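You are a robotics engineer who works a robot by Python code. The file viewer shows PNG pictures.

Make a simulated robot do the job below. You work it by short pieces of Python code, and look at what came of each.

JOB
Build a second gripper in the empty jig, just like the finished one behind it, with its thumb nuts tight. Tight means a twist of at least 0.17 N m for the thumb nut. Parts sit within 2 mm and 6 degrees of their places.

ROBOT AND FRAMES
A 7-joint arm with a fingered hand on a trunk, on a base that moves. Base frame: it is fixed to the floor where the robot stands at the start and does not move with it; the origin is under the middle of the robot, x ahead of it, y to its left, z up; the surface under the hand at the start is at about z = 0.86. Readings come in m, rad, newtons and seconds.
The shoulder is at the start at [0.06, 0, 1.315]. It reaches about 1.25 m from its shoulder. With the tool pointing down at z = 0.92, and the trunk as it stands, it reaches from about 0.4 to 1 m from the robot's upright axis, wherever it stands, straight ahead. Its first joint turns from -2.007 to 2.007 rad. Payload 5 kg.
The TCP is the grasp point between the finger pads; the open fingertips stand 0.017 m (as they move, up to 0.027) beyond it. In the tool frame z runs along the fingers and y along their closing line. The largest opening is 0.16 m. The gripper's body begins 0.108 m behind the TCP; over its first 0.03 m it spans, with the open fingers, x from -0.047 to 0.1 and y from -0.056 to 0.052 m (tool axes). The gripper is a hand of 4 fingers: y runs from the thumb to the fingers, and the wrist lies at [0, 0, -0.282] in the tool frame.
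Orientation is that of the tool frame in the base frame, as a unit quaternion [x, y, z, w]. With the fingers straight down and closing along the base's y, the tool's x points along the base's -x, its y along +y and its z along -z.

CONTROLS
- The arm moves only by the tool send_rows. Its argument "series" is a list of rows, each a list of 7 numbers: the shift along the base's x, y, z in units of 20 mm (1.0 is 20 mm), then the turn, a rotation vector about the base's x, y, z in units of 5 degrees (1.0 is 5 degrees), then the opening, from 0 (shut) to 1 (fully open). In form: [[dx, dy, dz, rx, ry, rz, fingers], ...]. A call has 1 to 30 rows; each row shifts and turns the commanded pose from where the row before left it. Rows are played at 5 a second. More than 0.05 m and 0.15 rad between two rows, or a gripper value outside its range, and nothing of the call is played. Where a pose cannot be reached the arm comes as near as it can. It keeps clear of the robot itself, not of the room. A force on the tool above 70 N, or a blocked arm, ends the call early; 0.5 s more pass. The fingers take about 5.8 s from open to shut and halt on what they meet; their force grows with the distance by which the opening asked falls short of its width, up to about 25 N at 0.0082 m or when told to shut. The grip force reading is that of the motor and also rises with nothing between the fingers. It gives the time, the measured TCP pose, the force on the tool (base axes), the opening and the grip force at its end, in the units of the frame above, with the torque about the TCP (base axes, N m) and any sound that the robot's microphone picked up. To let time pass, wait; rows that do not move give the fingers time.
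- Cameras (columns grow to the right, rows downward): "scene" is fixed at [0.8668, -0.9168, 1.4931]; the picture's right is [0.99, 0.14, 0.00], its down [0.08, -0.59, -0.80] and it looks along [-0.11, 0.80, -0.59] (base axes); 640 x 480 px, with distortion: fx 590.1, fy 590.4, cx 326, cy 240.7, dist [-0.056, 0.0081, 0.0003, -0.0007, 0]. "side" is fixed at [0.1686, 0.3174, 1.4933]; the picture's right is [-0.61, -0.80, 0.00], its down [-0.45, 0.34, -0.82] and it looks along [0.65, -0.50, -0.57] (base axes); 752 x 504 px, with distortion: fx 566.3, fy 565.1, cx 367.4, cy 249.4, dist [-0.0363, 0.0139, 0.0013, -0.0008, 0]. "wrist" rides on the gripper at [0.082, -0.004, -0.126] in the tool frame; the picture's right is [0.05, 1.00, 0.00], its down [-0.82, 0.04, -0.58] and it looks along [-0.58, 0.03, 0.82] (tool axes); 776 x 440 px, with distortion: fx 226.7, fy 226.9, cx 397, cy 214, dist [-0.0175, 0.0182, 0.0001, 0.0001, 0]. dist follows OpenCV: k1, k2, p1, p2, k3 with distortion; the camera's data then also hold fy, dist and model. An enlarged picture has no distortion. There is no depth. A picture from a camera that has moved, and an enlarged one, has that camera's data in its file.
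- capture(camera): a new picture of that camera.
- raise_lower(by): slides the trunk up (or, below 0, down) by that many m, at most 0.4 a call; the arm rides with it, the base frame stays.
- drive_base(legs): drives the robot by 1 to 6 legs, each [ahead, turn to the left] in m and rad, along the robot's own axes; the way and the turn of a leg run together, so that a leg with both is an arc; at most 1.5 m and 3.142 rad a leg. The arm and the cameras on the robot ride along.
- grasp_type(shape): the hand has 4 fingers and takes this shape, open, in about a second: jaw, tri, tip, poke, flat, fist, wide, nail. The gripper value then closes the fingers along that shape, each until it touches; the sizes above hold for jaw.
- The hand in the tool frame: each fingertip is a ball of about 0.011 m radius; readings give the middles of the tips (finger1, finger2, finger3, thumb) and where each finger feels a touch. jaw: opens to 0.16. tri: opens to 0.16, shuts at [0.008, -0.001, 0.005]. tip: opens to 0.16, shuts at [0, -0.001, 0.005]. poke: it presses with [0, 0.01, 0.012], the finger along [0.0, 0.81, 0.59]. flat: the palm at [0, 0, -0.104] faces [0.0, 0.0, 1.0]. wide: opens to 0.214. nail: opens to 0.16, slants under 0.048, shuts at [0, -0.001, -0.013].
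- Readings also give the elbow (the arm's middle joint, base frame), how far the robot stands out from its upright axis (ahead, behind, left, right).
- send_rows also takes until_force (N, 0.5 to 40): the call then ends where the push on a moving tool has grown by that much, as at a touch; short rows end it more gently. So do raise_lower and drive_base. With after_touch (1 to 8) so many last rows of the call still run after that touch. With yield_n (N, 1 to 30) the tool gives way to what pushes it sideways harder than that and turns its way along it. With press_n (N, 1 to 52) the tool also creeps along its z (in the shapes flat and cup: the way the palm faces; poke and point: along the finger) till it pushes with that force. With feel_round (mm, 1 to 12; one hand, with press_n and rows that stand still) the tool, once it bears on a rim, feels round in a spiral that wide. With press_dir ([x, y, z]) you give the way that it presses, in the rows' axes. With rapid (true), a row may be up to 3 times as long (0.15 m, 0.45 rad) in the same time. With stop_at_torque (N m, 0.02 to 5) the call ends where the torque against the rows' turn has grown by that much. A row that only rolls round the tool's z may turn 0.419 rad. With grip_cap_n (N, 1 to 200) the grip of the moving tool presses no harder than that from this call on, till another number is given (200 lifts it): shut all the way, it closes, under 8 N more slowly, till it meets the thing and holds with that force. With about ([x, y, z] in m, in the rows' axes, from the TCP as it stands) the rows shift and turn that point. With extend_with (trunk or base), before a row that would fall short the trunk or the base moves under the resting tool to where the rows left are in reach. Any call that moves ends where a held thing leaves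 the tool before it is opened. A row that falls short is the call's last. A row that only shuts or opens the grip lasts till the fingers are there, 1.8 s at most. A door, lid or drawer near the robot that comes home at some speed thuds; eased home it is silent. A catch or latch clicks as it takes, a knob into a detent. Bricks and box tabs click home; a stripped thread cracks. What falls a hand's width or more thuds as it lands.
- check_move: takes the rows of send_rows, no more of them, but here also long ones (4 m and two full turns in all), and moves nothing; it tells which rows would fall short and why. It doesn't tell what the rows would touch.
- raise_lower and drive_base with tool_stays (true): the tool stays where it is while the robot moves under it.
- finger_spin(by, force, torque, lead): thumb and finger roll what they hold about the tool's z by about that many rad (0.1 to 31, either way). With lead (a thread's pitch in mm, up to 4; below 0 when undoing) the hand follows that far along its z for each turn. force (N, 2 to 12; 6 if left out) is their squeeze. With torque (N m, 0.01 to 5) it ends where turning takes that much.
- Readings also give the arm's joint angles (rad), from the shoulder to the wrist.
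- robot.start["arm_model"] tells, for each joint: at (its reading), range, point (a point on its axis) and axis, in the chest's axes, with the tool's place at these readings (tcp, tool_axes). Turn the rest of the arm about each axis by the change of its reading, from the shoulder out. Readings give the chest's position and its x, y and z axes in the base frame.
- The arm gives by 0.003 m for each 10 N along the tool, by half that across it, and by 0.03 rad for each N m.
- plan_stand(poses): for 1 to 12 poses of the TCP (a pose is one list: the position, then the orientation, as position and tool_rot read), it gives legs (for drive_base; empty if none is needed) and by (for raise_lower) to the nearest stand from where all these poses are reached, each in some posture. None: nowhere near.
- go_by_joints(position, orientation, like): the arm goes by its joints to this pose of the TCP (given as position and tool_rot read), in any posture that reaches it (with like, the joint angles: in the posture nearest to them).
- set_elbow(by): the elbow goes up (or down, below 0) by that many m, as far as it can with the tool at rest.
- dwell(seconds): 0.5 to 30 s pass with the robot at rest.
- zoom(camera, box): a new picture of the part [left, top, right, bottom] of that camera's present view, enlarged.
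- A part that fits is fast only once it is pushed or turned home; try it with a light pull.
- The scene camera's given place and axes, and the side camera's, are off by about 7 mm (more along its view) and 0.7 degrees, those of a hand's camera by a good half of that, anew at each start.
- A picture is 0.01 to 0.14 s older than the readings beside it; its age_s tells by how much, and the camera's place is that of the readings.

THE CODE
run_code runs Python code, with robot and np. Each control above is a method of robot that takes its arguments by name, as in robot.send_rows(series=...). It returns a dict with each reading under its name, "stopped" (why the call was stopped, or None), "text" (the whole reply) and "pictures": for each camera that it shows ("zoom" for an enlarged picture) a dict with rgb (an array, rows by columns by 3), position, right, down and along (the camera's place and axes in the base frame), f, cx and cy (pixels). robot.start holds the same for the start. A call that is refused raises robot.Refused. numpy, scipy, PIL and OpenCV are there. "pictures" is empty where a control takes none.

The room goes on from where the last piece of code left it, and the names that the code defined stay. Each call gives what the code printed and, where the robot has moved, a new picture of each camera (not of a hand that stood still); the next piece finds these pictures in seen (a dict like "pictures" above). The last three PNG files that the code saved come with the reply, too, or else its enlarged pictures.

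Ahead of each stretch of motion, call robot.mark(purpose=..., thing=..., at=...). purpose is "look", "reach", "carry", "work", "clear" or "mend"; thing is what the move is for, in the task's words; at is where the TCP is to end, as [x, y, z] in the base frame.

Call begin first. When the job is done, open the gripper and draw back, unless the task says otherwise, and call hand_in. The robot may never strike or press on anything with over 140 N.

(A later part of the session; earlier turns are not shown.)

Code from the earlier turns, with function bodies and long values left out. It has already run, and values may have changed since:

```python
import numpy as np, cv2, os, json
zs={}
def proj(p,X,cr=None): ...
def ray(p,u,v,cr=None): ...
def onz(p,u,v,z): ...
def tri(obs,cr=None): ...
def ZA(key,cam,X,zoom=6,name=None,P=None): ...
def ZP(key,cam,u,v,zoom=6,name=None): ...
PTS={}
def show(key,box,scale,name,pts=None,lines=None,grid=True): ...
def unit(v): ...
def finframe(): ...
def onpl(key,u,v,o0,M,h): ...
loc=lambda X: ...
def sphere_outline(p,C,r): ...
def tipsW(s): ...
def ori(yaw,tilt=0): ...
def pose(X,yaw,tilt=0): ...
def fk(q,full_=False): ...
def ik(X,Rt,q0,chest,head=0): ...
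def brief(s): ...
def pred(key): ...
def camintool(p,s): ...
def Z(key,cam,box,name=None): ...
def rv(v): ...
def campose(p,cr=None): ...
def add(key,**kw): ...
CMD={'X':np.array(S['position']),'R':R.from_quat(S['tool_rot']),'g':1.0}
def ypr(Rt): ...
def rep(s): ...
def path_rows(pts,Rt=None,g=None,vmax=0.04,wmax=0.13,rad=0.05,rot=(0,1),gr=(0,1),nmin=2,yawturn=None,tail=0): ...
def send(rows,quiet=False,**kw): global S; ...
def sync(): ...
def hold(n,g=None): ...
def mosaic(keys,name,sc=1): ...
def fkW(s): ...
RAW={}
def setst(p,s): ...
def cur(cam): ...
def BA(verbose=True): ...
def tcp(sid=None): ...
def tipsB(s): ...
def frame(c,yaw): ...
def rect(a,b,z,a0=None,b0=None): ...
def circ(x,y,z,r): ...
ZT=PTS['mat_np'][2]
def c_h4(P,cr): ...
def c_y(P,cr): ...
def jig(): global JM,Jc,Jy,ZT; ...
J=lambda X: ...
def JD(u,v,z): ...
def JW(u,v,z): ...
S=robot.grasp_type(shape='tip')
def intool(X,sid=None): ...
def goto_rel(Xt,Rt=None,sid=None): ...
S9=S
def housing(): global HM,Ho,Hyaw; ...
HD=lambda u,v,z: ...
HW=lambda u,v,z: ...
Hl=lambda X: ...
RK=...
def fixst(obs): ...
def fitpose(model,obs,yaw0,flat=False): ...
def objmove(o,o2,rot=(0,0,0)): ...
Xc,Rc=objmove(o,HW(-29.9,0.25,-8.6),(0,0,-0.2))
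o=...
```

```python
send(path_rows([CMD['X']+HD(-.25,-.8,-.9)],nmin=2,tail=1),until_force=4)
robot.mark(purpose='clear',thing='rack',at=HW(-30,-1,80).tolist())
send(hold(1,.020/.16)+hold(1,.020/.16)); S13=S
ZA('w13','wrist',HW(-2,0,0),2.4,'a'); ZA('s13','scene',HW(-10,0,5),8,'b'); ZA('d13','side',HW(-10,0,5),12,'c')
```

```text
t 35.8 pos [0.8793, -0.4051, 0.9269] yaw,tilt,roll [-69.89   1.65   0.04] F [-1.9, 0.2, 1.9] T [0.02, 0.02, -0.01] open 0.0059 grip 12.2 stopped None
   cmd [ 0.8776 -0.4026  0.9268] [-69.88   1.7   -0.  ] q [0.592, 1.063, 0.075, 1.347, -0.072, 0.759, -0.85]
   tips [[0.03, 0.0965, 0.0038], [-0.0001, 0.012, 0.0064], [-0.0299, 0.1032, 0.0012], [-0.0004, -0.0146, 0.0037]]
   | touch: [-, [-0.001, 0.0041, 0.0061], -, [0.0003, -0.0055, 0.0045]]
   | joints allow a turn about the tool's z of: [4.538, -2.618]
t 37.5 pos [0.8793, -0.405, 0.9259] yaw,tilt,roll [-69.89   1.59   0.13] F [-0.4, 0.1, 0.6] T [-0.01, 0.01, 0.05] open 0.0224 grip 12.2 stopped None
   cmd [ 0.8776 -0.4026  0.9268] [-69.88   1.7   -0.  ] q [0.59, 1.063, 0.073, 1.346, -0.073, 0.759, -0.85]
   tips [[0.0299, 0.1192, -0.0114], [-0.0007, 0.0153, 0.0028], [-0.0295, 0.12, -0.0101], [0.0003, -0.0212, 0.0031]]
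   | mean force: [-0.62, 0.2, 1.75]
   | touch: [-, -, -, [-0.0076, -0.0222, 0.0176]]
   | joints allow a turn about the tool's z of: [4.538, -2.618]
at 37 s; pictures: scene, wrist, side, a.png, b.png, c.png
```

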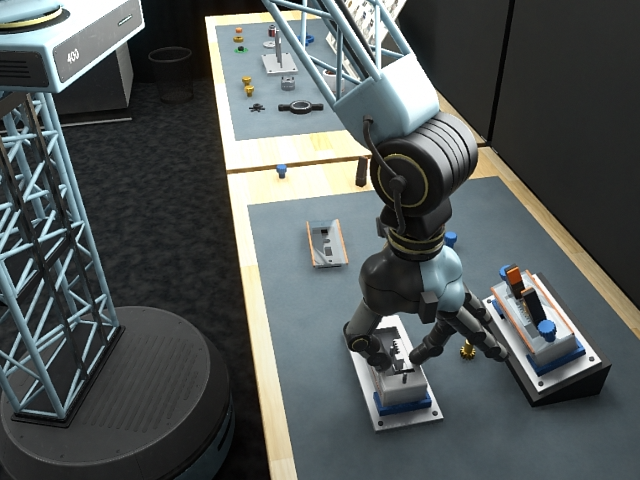

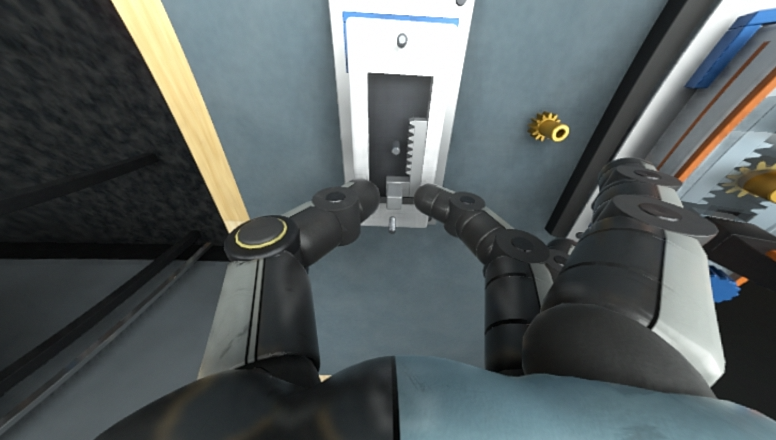

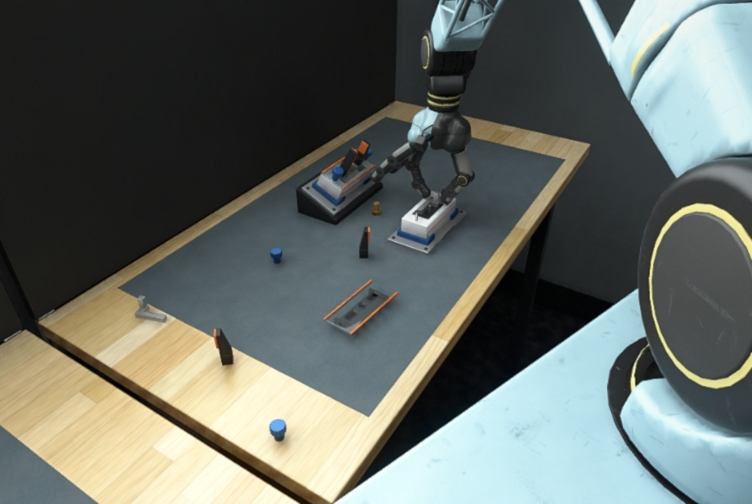

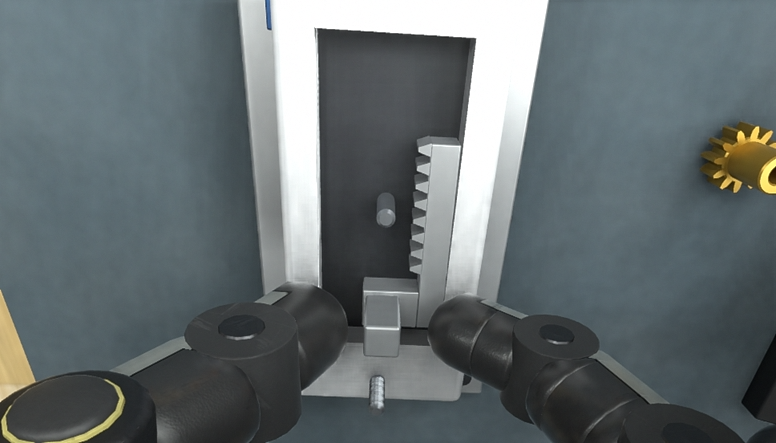

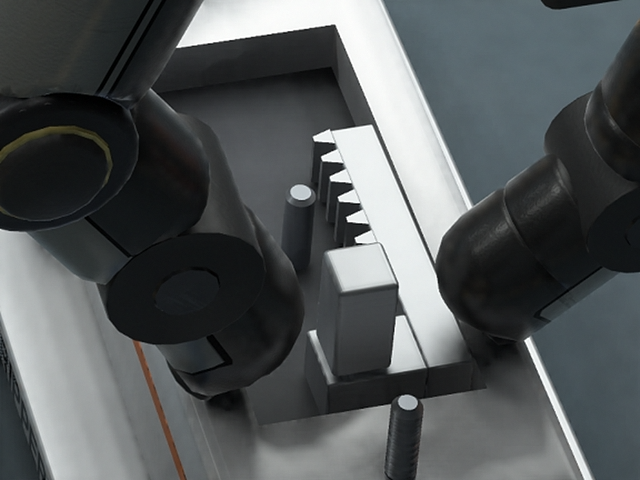

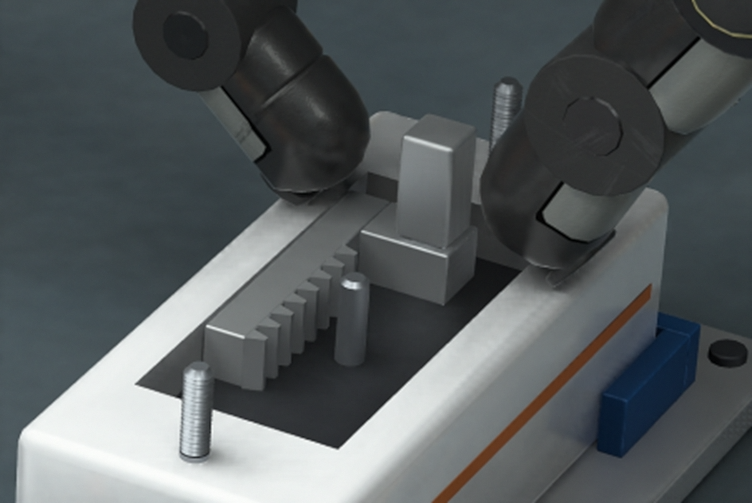

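```python
HMOD={'A':(55.9,0,16.8),'B':(-55.9,0,16.8),'P':(0,0,5.65),'a':(41.95,18.9,0),'b':(41.95,-18.9,0),'c':(-41.95,-18.9,0),'d':(-41.95,18.9,0)}
for k in 'ABPabcd': print(k,Hl(PTS['H'+k]),end=' ')
print()
HMOD={k:tuple(Hl(PTS['H'+k])) for k in 'ABPabcd'}
def rehouse(obs):
    o,Rr=fitpose(HMOD,obs,0,flat=True); o[2]=Ho[2]
    for k in HMOD: PTS['N'+k]=o+Rr.apply(np.array(HMOD[k])/1000)
    global Hyaw,HM
    Ho[:]=o; HM=Rr.as_matrix(); Hyaw=np.degrees(np.arctan2(HM[1,0],HM[0,0])); print('housing in jig',J(Ho),Hyaw-Jy)
rehouse({'s13':dict(P=(300.5,191.5),B=(407.5,402),b=(334.5,24),c=(486.5,388),d=(258,425)),'d13':dict(A=(198,366),B=(508.5,80.5),P=(353.5,276.5),a=(339,449),b=(135,384),c=(366,171))})
fixst({'w13':{'Na':(315,28),'Nb':(476,37.5),'NP':(385.7,218),'NB':(377,408)}})
oB,RB=fitpose(RK,{'s13':dict(be_t=(372,125),re_t=(331,130),bh_t=(472,361),rh_t=(427,368),post=(360.5,268)),
 'd13':dict(be_t=(205,324),be_b=(205,373),re_t=(244,335),hi_t=(448,255),hi_b=(445,305),hr_t=(361,230),post=(439,132)),
 'w13':dict(be_t=(459,145),re_t=(432,144),hi_t=(363,291),post=(381.5,342))},0,flat=True)
ZA('r2_si','side',PTS['r2_top']+[-.02,-.005,-.02],12,'a'); ZA('r2_sc','scene',PTS['r2_top']+[-.02,-.005,-.02],12,'b');
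```

```text
A [56.06  0.01 16.87] B [-55.65   0.    16.74] P [0.05 0.11 5.64] a [41.79 18.81  0.04] b [ 41.84 -18.88  -0.06] c [-42.08 -18.98  -0.06] d [-42.01  18.92   0.08] 
u,v,z [-0.13  0.59  0.11] rot u,v [ 0. -0.] yaw -0.4 sd [0.08 0.06 0.07 0.01 0.01 0.08] rms 0.9 max 2.0
housing in jig [-0.19 -0.05 48.24] -0.42147122728135855
station [0.45 0.06 1.63] [ 0.    0.   -0.01] res [-0.6 -0.2  0.5  0.3  0.3 -0.3 -0.1  0.5]
u,v,z [-29.94  -0.02 -10.04] rot u,v [ 0. -0.] yaw 0.27 sd [0.07 0.08 0.07 0.01 0.01 0.13] rms 0.97 max 2.2
at 37 s; pictures: a.png, b.png
```

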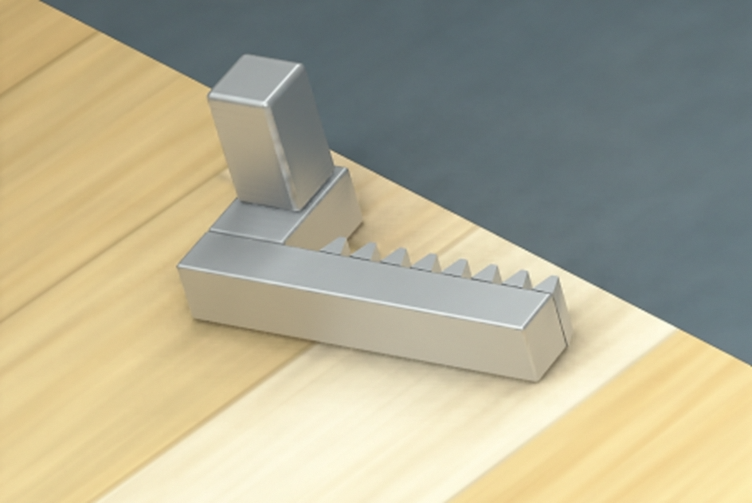

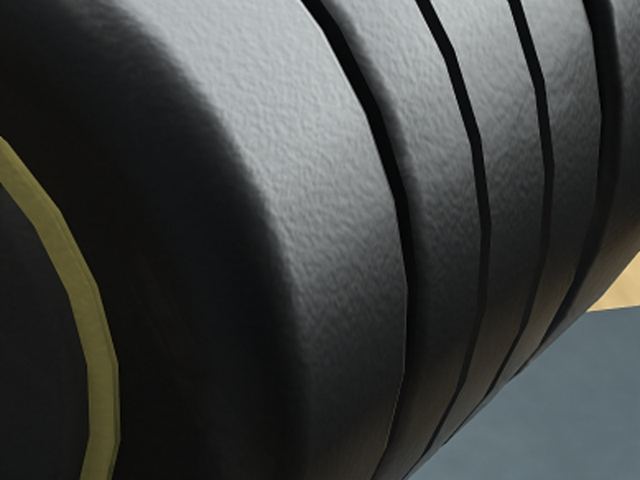

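```python
o2,R2=fitpose(RK,{'r2_si':dict(bh_t=(177,265),be_t=(525,329),be_b=(537,382),re_t=(552,293),rh_t=(208,232),ho_t=(347,167),post=(256,78)),'m2_sc':dict(post=(233,177),be_t=(85,240),ho_t=(250,230),hi_t=(222,239))},100,flat=True)
r2y=R2.as_euler('zyx',degrees=True)[0]; print(o2,r2y)
N=-JM[:,1]; print('wall',N@onz('m2_sc',436,70,ZT),'rack',N@o2)
Rg=ori(r2y,6); Gp=np.array([o2[0],o2[1],ZT+.0253]); G=Gp-Rg.apply([0,-.001,.005]); print('camera reach',N@(G+Rg.apply([.115,0,-.135])))
off=np.array(S['position'])-CMD['X']; X=CMD['X'].copy()
robot.mark(purpose='reach',thing='second rack',at=G.tolist())
T_=G-off+[0,0,.03]
rows=path_rows([[X[0],X[1],.995],[T_[0]-.005,T_[1]-.01,.995],T_],Rg,g=0.024/.16,rot=(.2,.85),rad=.04,tail=1)
print(len(rows),robot.check_move(series=rows)['text'])
send(rows); S14=S
ZA('w14','wrist',o2+[-.01,-.005,.02],3.5,'a')
```

```text
u,v,z [ 487.42 -283.45  -48.04] rot u,v [ 0. -0.] yaw 108.34 sd [0.11 0.14 0.13 0.01 0.01 0.15] rms 14.75 max 71.1
[0.9689 0.1759 0.8608] -141.8605260508126
wall 1.1015326220107253 rack 0.9699370185424103
camera reach 1.0651443746448974
21 every row is in reach
fingertips at the last pose, as now bent (base frame): [[1.066, 0.099, 0.935], [0.979, 0.164, 0.918], [1.019, 0.062, 0.928], [0.957, 0.192, 0.918]]
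t 42.1 pos [0.9696, 0.1741, 0.9192] yaw,tilt,roll [-141.9     6.02   -0.14] F [-0.3, 0.3, 0.8] T [-0.03, 0.02, -0.02] open 0.0217 grip 0.0 stopped None
   cmd [0.9674 0.1771 0.9218] [-141.86    6.      0.  ] q [-0.33, 1.03, -0.192, 1.47, 0.379, 0.586, 0.834]
   tips [[0.0306, 0.1235, -0.0127], [0.0001, 0.0218, 0.0059], [-0.0301, 0.1254, -0.0152], [0.0002, -0.0241, 0.0043]]
   | joints allow a turn about the tool's z of: [2.618, -4.887]
at 42 s; pictures: scene, wrist, side, a.png
```

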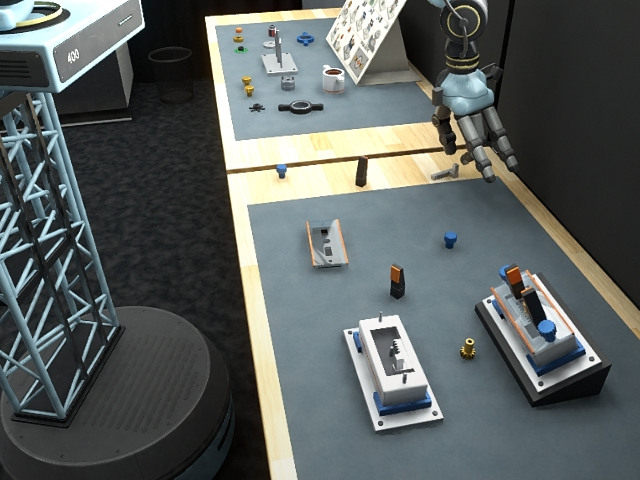

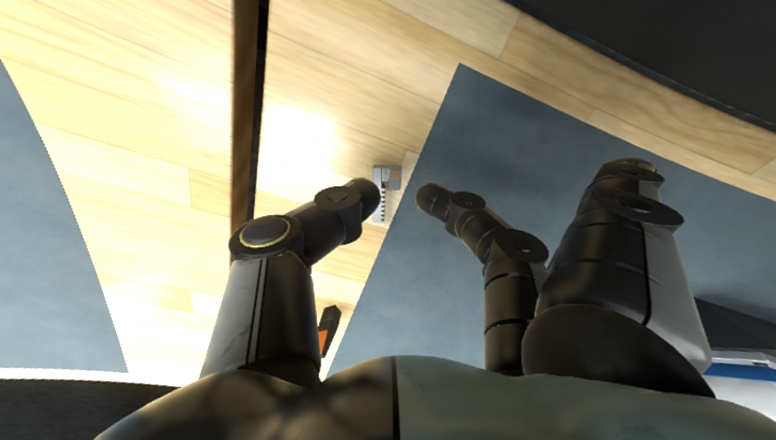

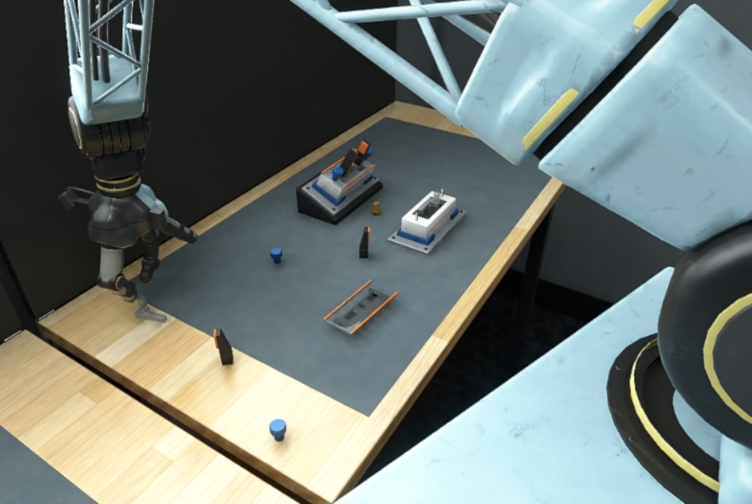

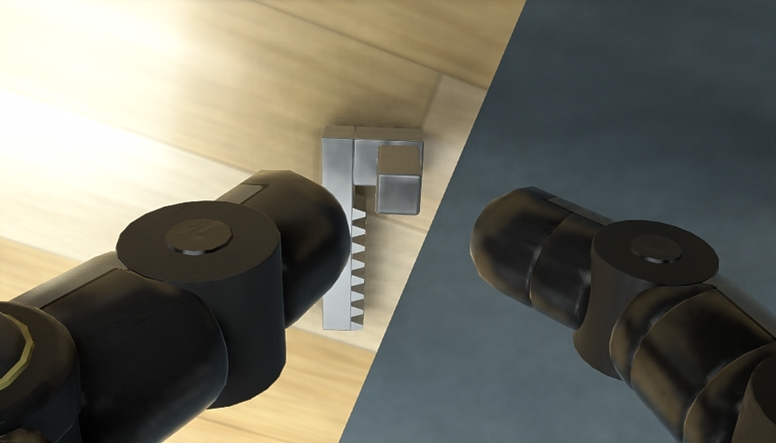

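```python
Pp=onz('w14',399,195,ZT+.0297); print(Pp,o2,intool(Pp),tcp()[0],ypr(tcp()[1]))
e=onz('w14',323.5,329.5,ZT+.0096)-onz('w14',321.5,138,ZT+.0096)+onz('w14',350.5,330,ZT+.0096)-onz('w14',354,139,ZT+.0096); ry=np.degrees(np.arctan2(e[1],e[0])); print(ry)
Rg=ori((ry+r2y)/2,6); G=np.array([Pp[0],Pp[1],ZT+.0253])-Rg.apply([0,-.001,.005])
Xc,Rc=goto_rel(G,Rg)
send(path_rows([Xc+[0,0,.015],Xc],Rc,g=0.020/.16,vmax=.012,rad=.005,tail=1))
ZA('w15','wrist',o2+[-.01,-.005,.02],3.5,'a'); print(intool(Pp))
ZA('d15','side',PTS['r2_top']+[-.01,-.005,-.01],10,'b');
```

```text
[0.9679 0.1766 0.8903] [0.9689 0.1759 0.8608] [-0.0025 -0.0021  0.0285] [0.9688 0.1747 0.9189] [-141.87    5.99   -0.11]
-141.8671124960805
t 43.3 pos [0.9707, 0.1768, 0.8926] yaw,tilt,roll [-141.9     6.02   -0.14] F [-0.3, 0.1, -0.3] T [-0.01, -0.02, 0.0] open 0.0201 grip 0.0 stopped None
   cmd [0.9668 0.1779 0.8937] [-141.86    6.01    0.11] q [-0.325, 1.07, -0.183, 1.456, 0.386, 0.559, 0.831]
   tips [[0.0306, 0.1222, -0.0124], [0.0001, 0.021, 0.0061], [-0.0301, 0.1254, -0.0152], [-0.0008, -0.0226, 0.0053]]
   | joints allow a turn about the tool's z of: [2.618, -4.887]
[-0.0019 -0.0005  0.0022]
at 43 s; pictures: scene, wrist, side, a.png, b.png
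```

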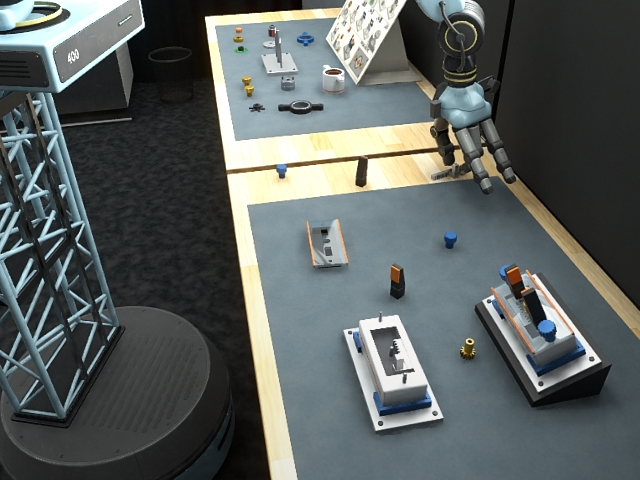

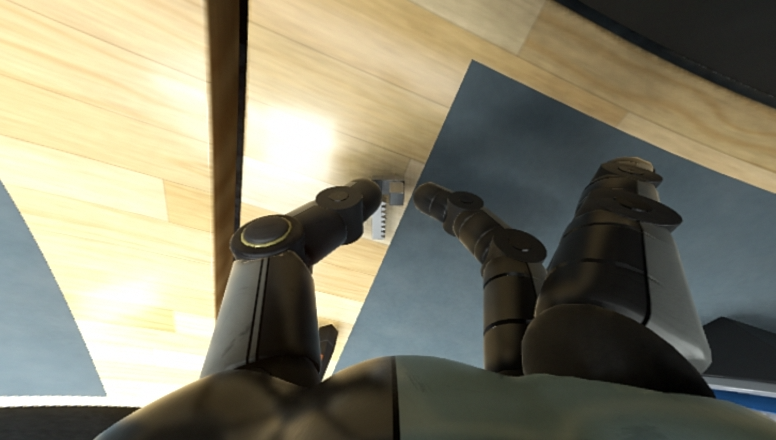

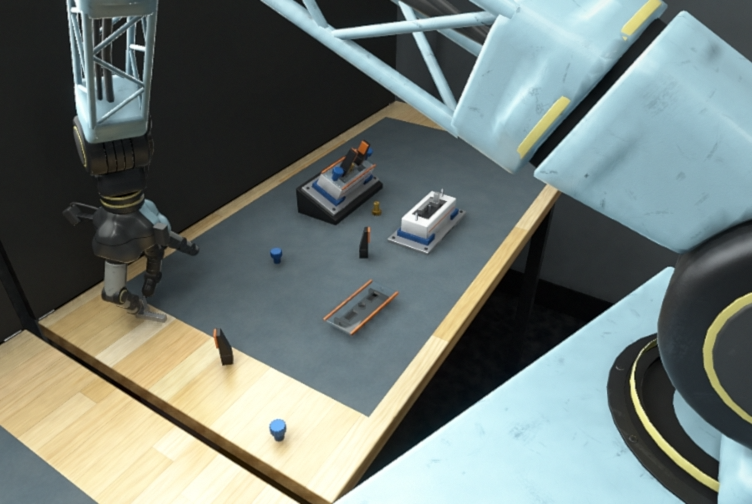

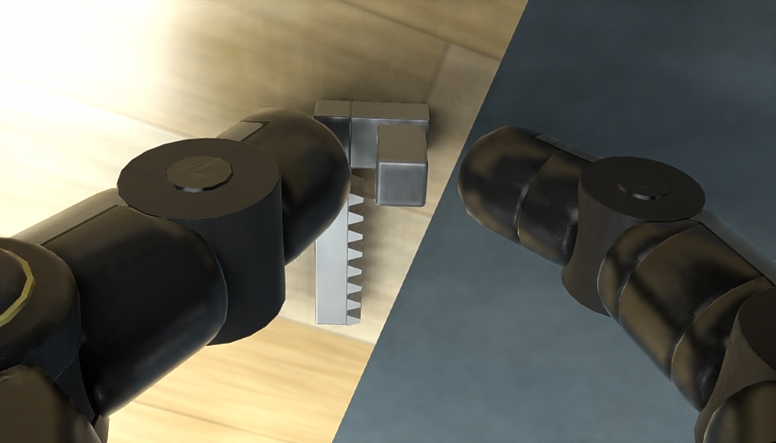

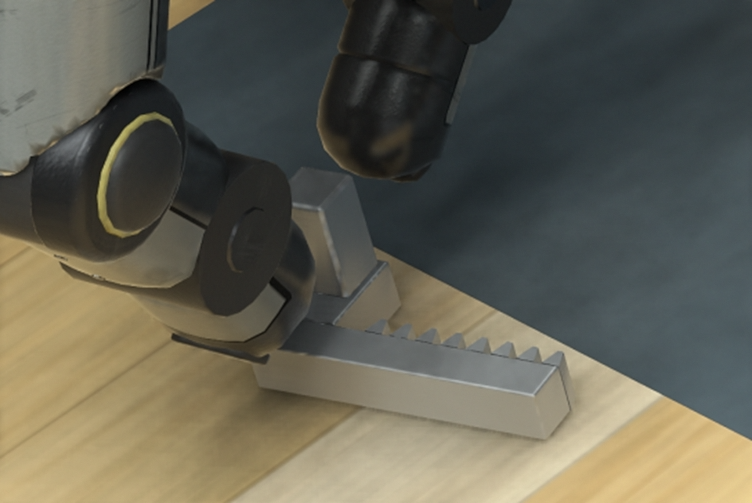

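```python
ZA('w15m','wrist',PTS['mat_fp'],5,'b'); print(proj(zs['w15m'],PTS['mat_fp']))
for z in [.0297]: print(intool(onz('w15',401,185,ZT+z)))
print(intool(onz('w9',397.5,285,ZT+.0297),S9['time']))
```

```text
[400.4037 216.3081]
[ 0.     -0.0007  0.0024]
[-0.0006 -0.0001 -0.0017]
at 43 s; pictures: b.png
```

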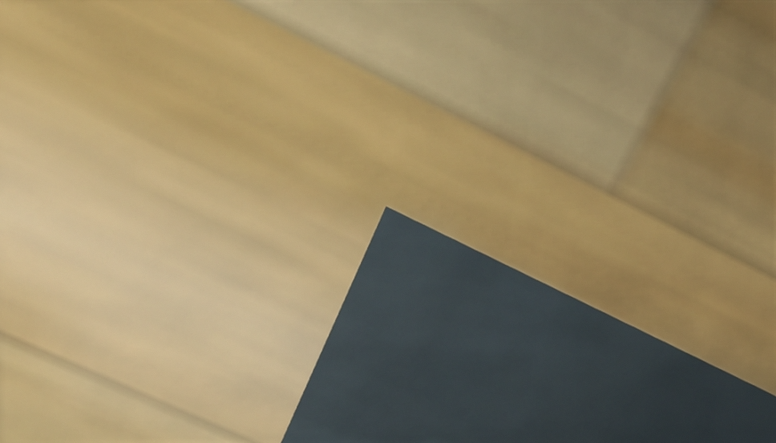

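```python
fixst({'w15':{'r2_top':(401,185)},'w15m':{'mat_fp':(386,206)}})
e=intool(PTS['r2_top']); print(e)
d=tcp()[1].apply(e-np.array([0.0,-0.0007,0.0006])); print(d)
assert np.linalg.norm(d)<.004
send(path_rows([CMD['X']+d],g=0.017/.16,nmin=2),quiet=True)
send(hold(1,0)+hold(1,0),grip_cap_n=12); S16=S
ZA('w16','wrist',o2+[-.01,-.005,.02],3.5,'a')
```

```text
station [ 0.11 -1.91  1.31] [-0.   -0.01 -0.02] res [-0.   0.3  0.2 -0. ]
[-0.0007 -0.0007  0.0034]
[-0.0003 -0.0002 -0.0029]
t 45.7 pos [0.9697, 0.1776, 0.889] yaw,tilt,roll [-141.9     6.02   -0.14] F [0.3, -0.5, -0.4] T [0.01, 0.01, 0.02] open 0.0062 grip 11.6 stopped None
   cmd [0.9665 0.1777 0.8908] [-141.86    6.01    0.11] q [-0.323, 1.077, -0.182, 1.45, 0.386, 0.557, 0.829]
   tips [[0.0297, 0.1085, -0.003], [0.0004, 0.0127, 0.0062], [-0.03, 0.1079, -0.0019], [0.0, -0.0159, 0.0044]]
   | mean force: [0.04, 0.26, 0.1]
   | touch: [-, [-0.0003, 0.0051, 0.0061], -, [-0.0029, -0.0122, 0.0117]]
   | joints allow a turn about the tool's z of: [2.618, -4.887]
at 46 s; pictures: scene, wrist, side, a.png
```

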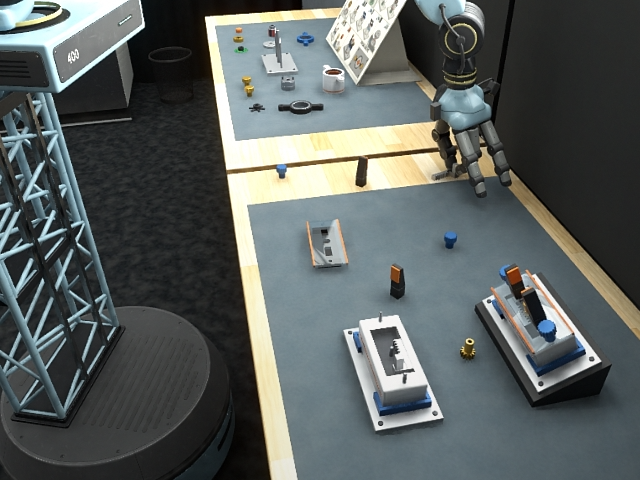

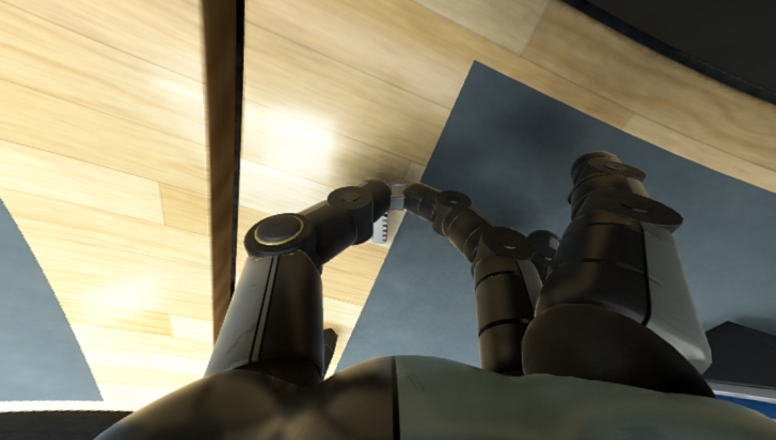

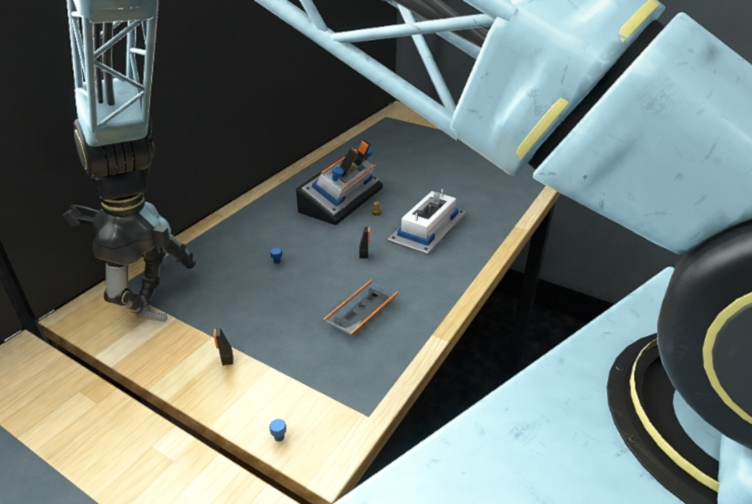

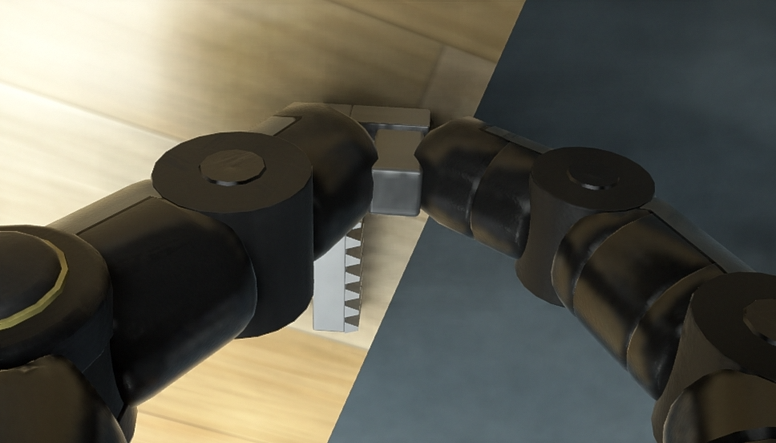

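```python
offJ=tcp(S13['time'])[0]-RAW[S13['time']]['cmd'][0]; print(offJ)
robot.mark(purpose='carry',thing='second rack',at=HW(30,-1,19).tolist())
X=CMD['X'].copy(); T_=HW(30,-2.5,29.5+8)-offJ
rows=path_rows([[X[0]-.005,X[1]-.005,.995],[T_[0],T_[1],.995],T_],ori(Hyaw-180+.2,6),rot=(.15,.85),rad=.05,tail=2)
print(len(rows),robot.check_move(series=rows)['text'])
send(rows); S17=S
def look(n,u=10,z=5,zw=2.4):
    ZA('w%d'%n,'wrist',HW(u/3,0,z),zw,'a'); ZA('s%d'%n,'scene',HW(u/3,0,z),7,'b'); ZA('d%d'%n,'side',HW(u,0,z),12,'c')
look(17,15,10)
```

```text
[ 0.002  -0.0029  0.0003]
21 every row is in reach
fingertips at the last pose, as now bent (base frame): [[0.952, -0.284, 0.951], [0.872, -0.344, 0.939], [0.971, -0.34, 0.944], [0.844, -0.354, 0.941]]
t 50.3 pos [0.8589, -0.3478, 0.9467] yaw,tilt,roll [-70.18   5.95   0.11] F [0.8, 0.9, -1.1] T [-0.03, -0.03, 0.0] open 0.0063 grip 11.6 stopped None
   cmd [ 0.8575 -0.3468  0.946 ] [-70.   6.  -0.] q [0.59, 0.991, 0.115, 1.463, -0.044, 0.771, -0.831]
   tips [[0.0303, 0.0952, 0.0041], [0.0004, 0.0127, 0.0062], [-0.0297, 0.0955, 0.005], [0.0003, -0.0146, 0.0036]]
   | mean force: [-0.05, -0.11, -1.15]
   | touch: [-, [-0.0003, 0.0049, 0.0059], -, [-0.0004, -0.0059, 0.0057]]
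   | joints allow a turn about the tool's z of: [4.538, -2.793]
at 50 s; pictures: scene, wrist, side, a.png, b.png, c.png
```

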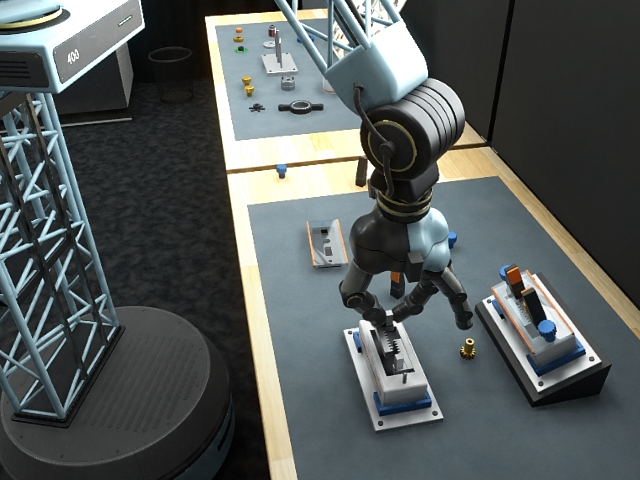

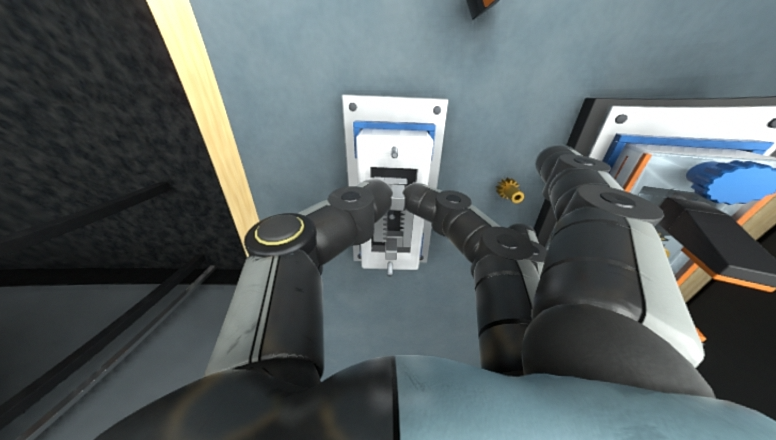

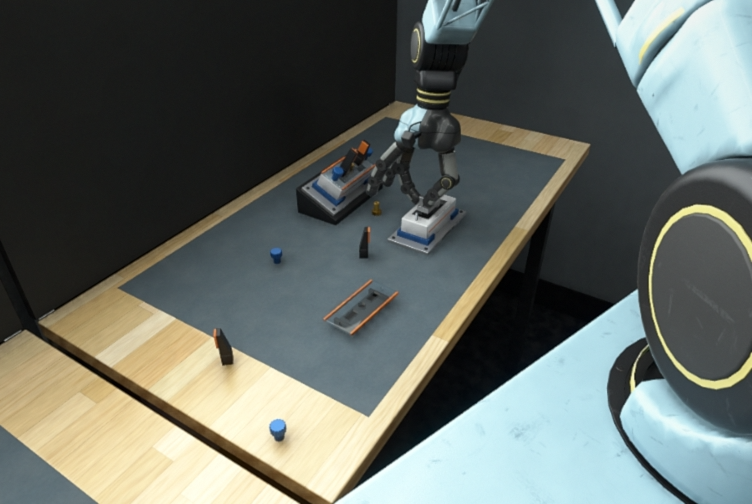

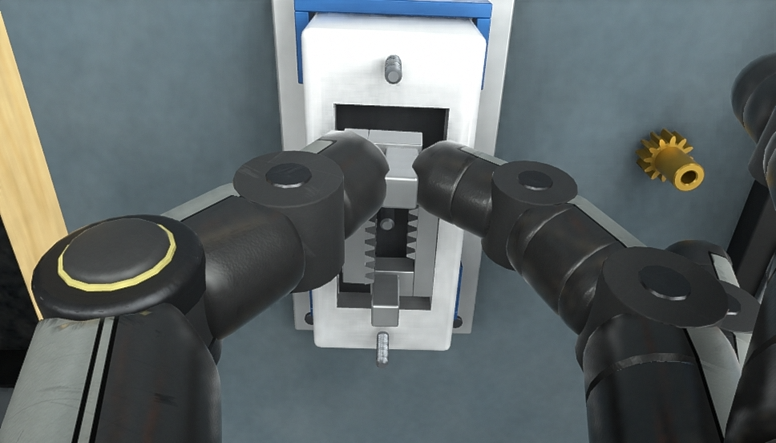

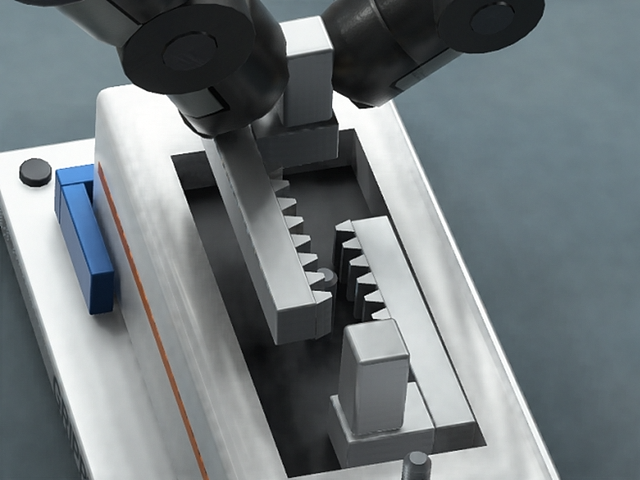

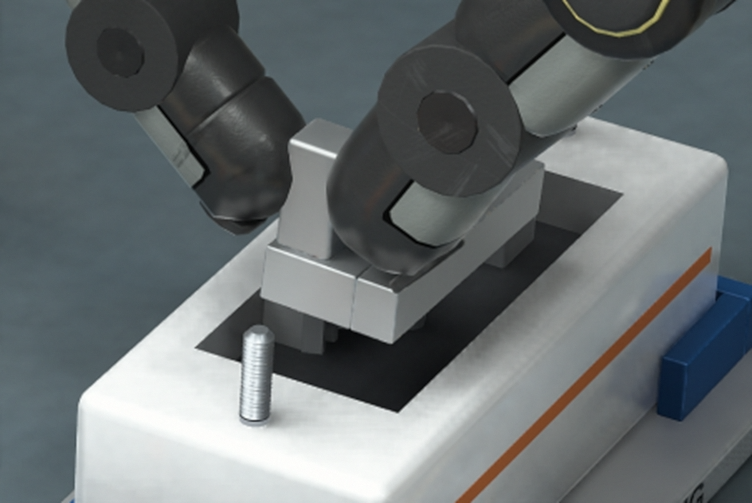

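```python
rehouse({'s17':dict(a=(170.5,155),b=(354.5,128.5),c=(486.5,446),d=(287.5,478),B=(417.5,458)),'d17':dict(A=(259,329),a=(398,412),b=(194,347),d=(624,193))})
fixst({'w17':{'Na':(333.5,103.5),'Nb':(448.5,109),'Nc':(431.5,311),'Nd':(336,307.5),'NP':(387.5,224.5),'NA':(393.5,76),'NB':(382.5,360.5),'pinion':(689,177.5)}})
o,Rr=fitpose(RK,{'s17':dict(be_t=(277,309),be_b=(277,344),re_t=(315,304),re_b=(314,339),hi_t=(338,124),hi_b=(337,157)),
 'd17':dict(bh_t=(396,293),bh_b=(392,344),rh_t=(355,277),ho_t=(266,247),ho_b=(261,296),be_t=(545,164),be_b=(537,215)),
 'w17':dict(post=(400,192.5),ho_b=(422.5,132))},180)
print(Hl(tcp()[0]),ypr(tcp()[1]),intool(o))
fitpose(RK,{'s17':dict(be_t=(386,216),re_t=(351,220),bh_t=(475,422),rh_t=(435,428),post=(376,340)),'w17':dict(post=(385,316.5))},0,flat=True);
```

```text
u,v,z [-0.03  0.01  0.13] rot u,v [ 0. -0.] yaw -0.04 sd [0.09 0.07 0.08 0.01 0.01 0.08] rms 0.48 max 0.8
housing in jig [-0.23 -0.04 48.24] -0.4625977345694281
station [ 0.04 -0.29  0.79] [-0.01 -0.   -0.06] res [ 0.8  0.1  0.8 -0.7 -1.  -1.5  0.5 -1.  -0.7  0.3  0.1  0.2 -0.8  2.5 -0.1  0.2]
u,v,z [31.2  -4.04  9.84] rot u,v [-2.28 -2.29] yaw 180.07 sd [0.1  0.09 0.09 0.32 0.18 0.13] rms 0.93 max 2.2
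[31.18 -3.02 37.99] [-70.26   5.95   0.15] [-0.0029  0.0011  0.028 ]
u,v,z [-29.95  -0.13  -9.92] rot u,v [ 0. -0.] yaw 0.39 sd [0.24 0.14 0.28 0.01 0.01 0.2 ] rms 0.61 max 1.2
at 50 s; pictures: none, as the robot has not moved
```

```python
Xc,Rc=objmove(o,HW(30,-1.3,-6),(1.3,2.2,-0.05))
send(path_rows([Xc+[0,0,.011],Xc],Rc,vmax=.005,rad=.004,rot=(0,.45),tail=1),until_force=4); S18=S
look(18,15,3)
```

```text
t 51.8 pos [0.8572, -0.3494, 0.9288] yaw,tilt,roll [-69.92   3.6    1.26] F [-0.2, 1.3, -1.3] T [-0.01, 0.02, 0.01] open 0.0063 grip 12.3 stopped None
   cmd [ 0.8556 -0.3476  0.9302] [-70.07   3.8    1.31] q [0.555, 1.005, 0.082, 1.477, -0.07, 0.726, -0.801]
   tips [[0.0303, 0.0952, 0.0041], [0.0004, 0.0127, 0.0062], [-0.0297, 0.0955, 0.005], [0.0003, -0.0146, 0.0036]]
   | touch: [-, [0.0002, 0.0049, 0.0055], -, [-0.0003, -0.006, 0.0046]]
   | joints allow a turn about the tool's z of: [4.538, -2.793]
at 52 s; pictures: scene, wrist, side, a.png, b.png, c.png
```

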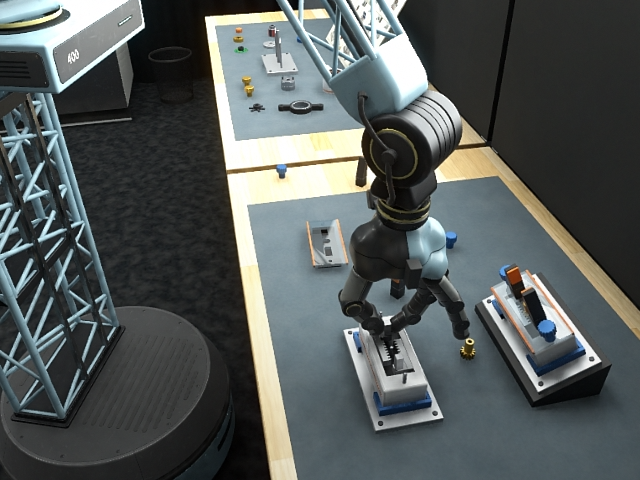

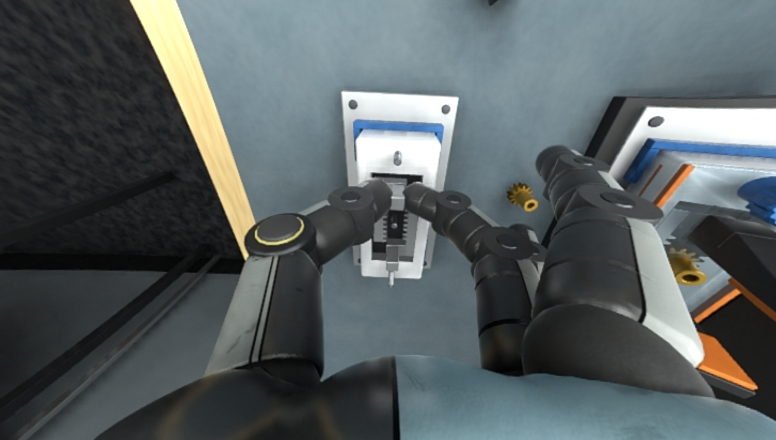

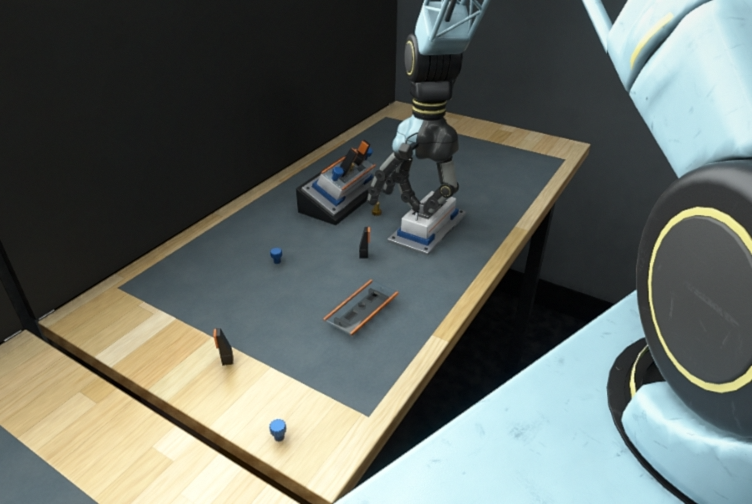

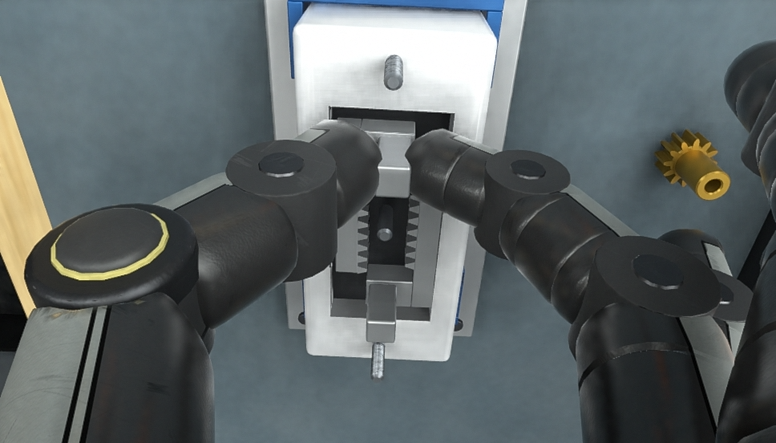

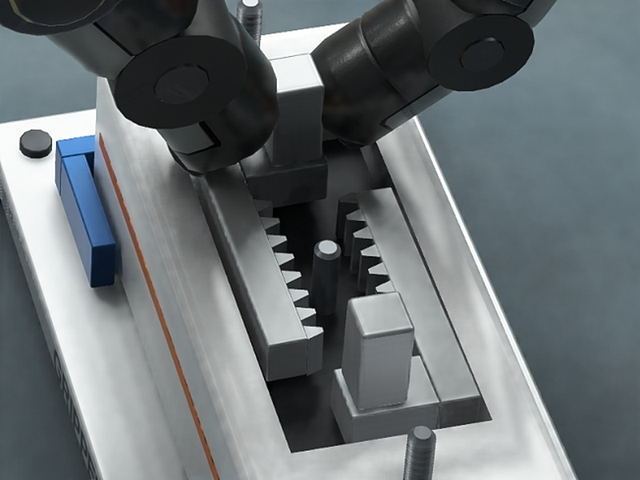

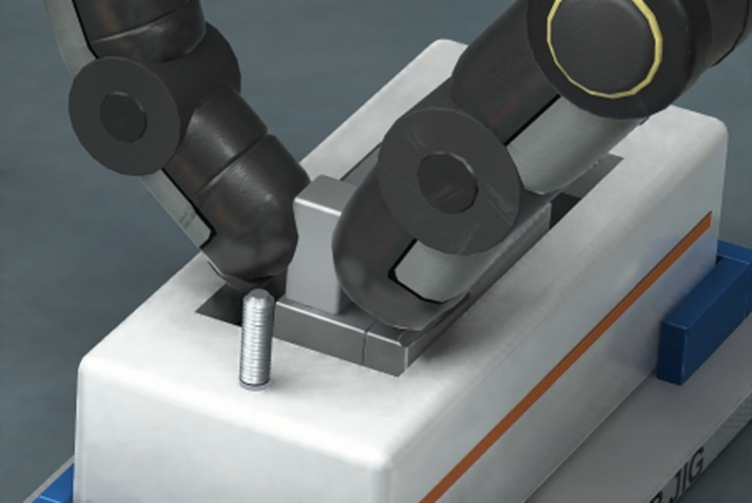

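```python
fixst({'w18':{'Na':(328.5,106),'Nb':(454.5,113),'Nc':(431,321),'Nd':(330,316.5),'NP':(385,234.5),'NA':(393.5,82),'NB':(377.5,375),'pinion':(713,185.5)}})
o,Rr=fitpose(RK,{'s18':dict(be_t=(267,345),be_b=(268,380),re_t=(306,338.5),re_b=(306,374),hi_t=(328,167),hi_b=(326,200)),
 'd18':dict(bh_t=(406,347),rh_t=(365,333),ho_t=(277,305),be_t=(551,202)),
 'w18':dict(post=(393.5,182.5),re_t=(357.5,272.5),ho_b=(415.5,121))},180)
print(Hl(tcp()[0]),ypr(tcp()[1]),intool(o))
```

```text
station [1.13 0.4  1.65] [-0.01 -0.01 -0.01] res [ 0.4  0.1  0.3 -0.2 -0.8 -0.9  0.5 -1.2 -0.3  0.6  0.1 -0.2 -0.2  2.2  0.2 -0.1]
u,v,z [29.34 -1.71 -7.69] rot u,v [-0.66  0.73] yaw 180.43 sd [0.12 0.11 0.11 0.38 0.21 0.15] rms 0.96 max 1.9
[30.82 -1.35 21.25] [-69.96   3.62   1.31] [-0.0033  0.001   0.0288]
at 52 s; pictures: none, as the robot has not moved
```

```python
Xc,Rc=objmove(o,HW(29.95,0.15,-9.4),(0,-0.4,-0.4))
send(path_rows([Xc],Rc,vmax=.001,tail=2),until_force=3); S19=S
look(19,15,3)
```

```text
t 53.4 pos [0.857, -0.3483, 0.9273] yaw,tilt,roll [-70.49   4.07   1.19] F [-0.3, -0.2, -0.9] T [-0.01, -0.03, -0.01] open 0.0063 grip 12.1 stopped None
   cmd [ 0.8537 -0.3479  0.9285] [-70.46   4.2    1.31] q [0.562, 1.009, 0.087, 1.473, -0.063, 0.731, -0.803]
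   tips [[0.0303, 0.0952, 0.0041], [0.0004, 0.0127, 0.0062], [-0.0297, 0.0955, 0.005], [0.0003, -0.0146, 0.0036]]
   | mean force: [-0.11, -0.02, -0.74]
   | touch: [-, [0.0005, 0.0048, 0.0067], -, [-0.0003, -0.0061, 0.005]]
   | joints allow a turn about the tool's z of: [4.538, -2.793]
at 53 s; pictures: scene, wrist, side, a.png, b.png, c.png
```

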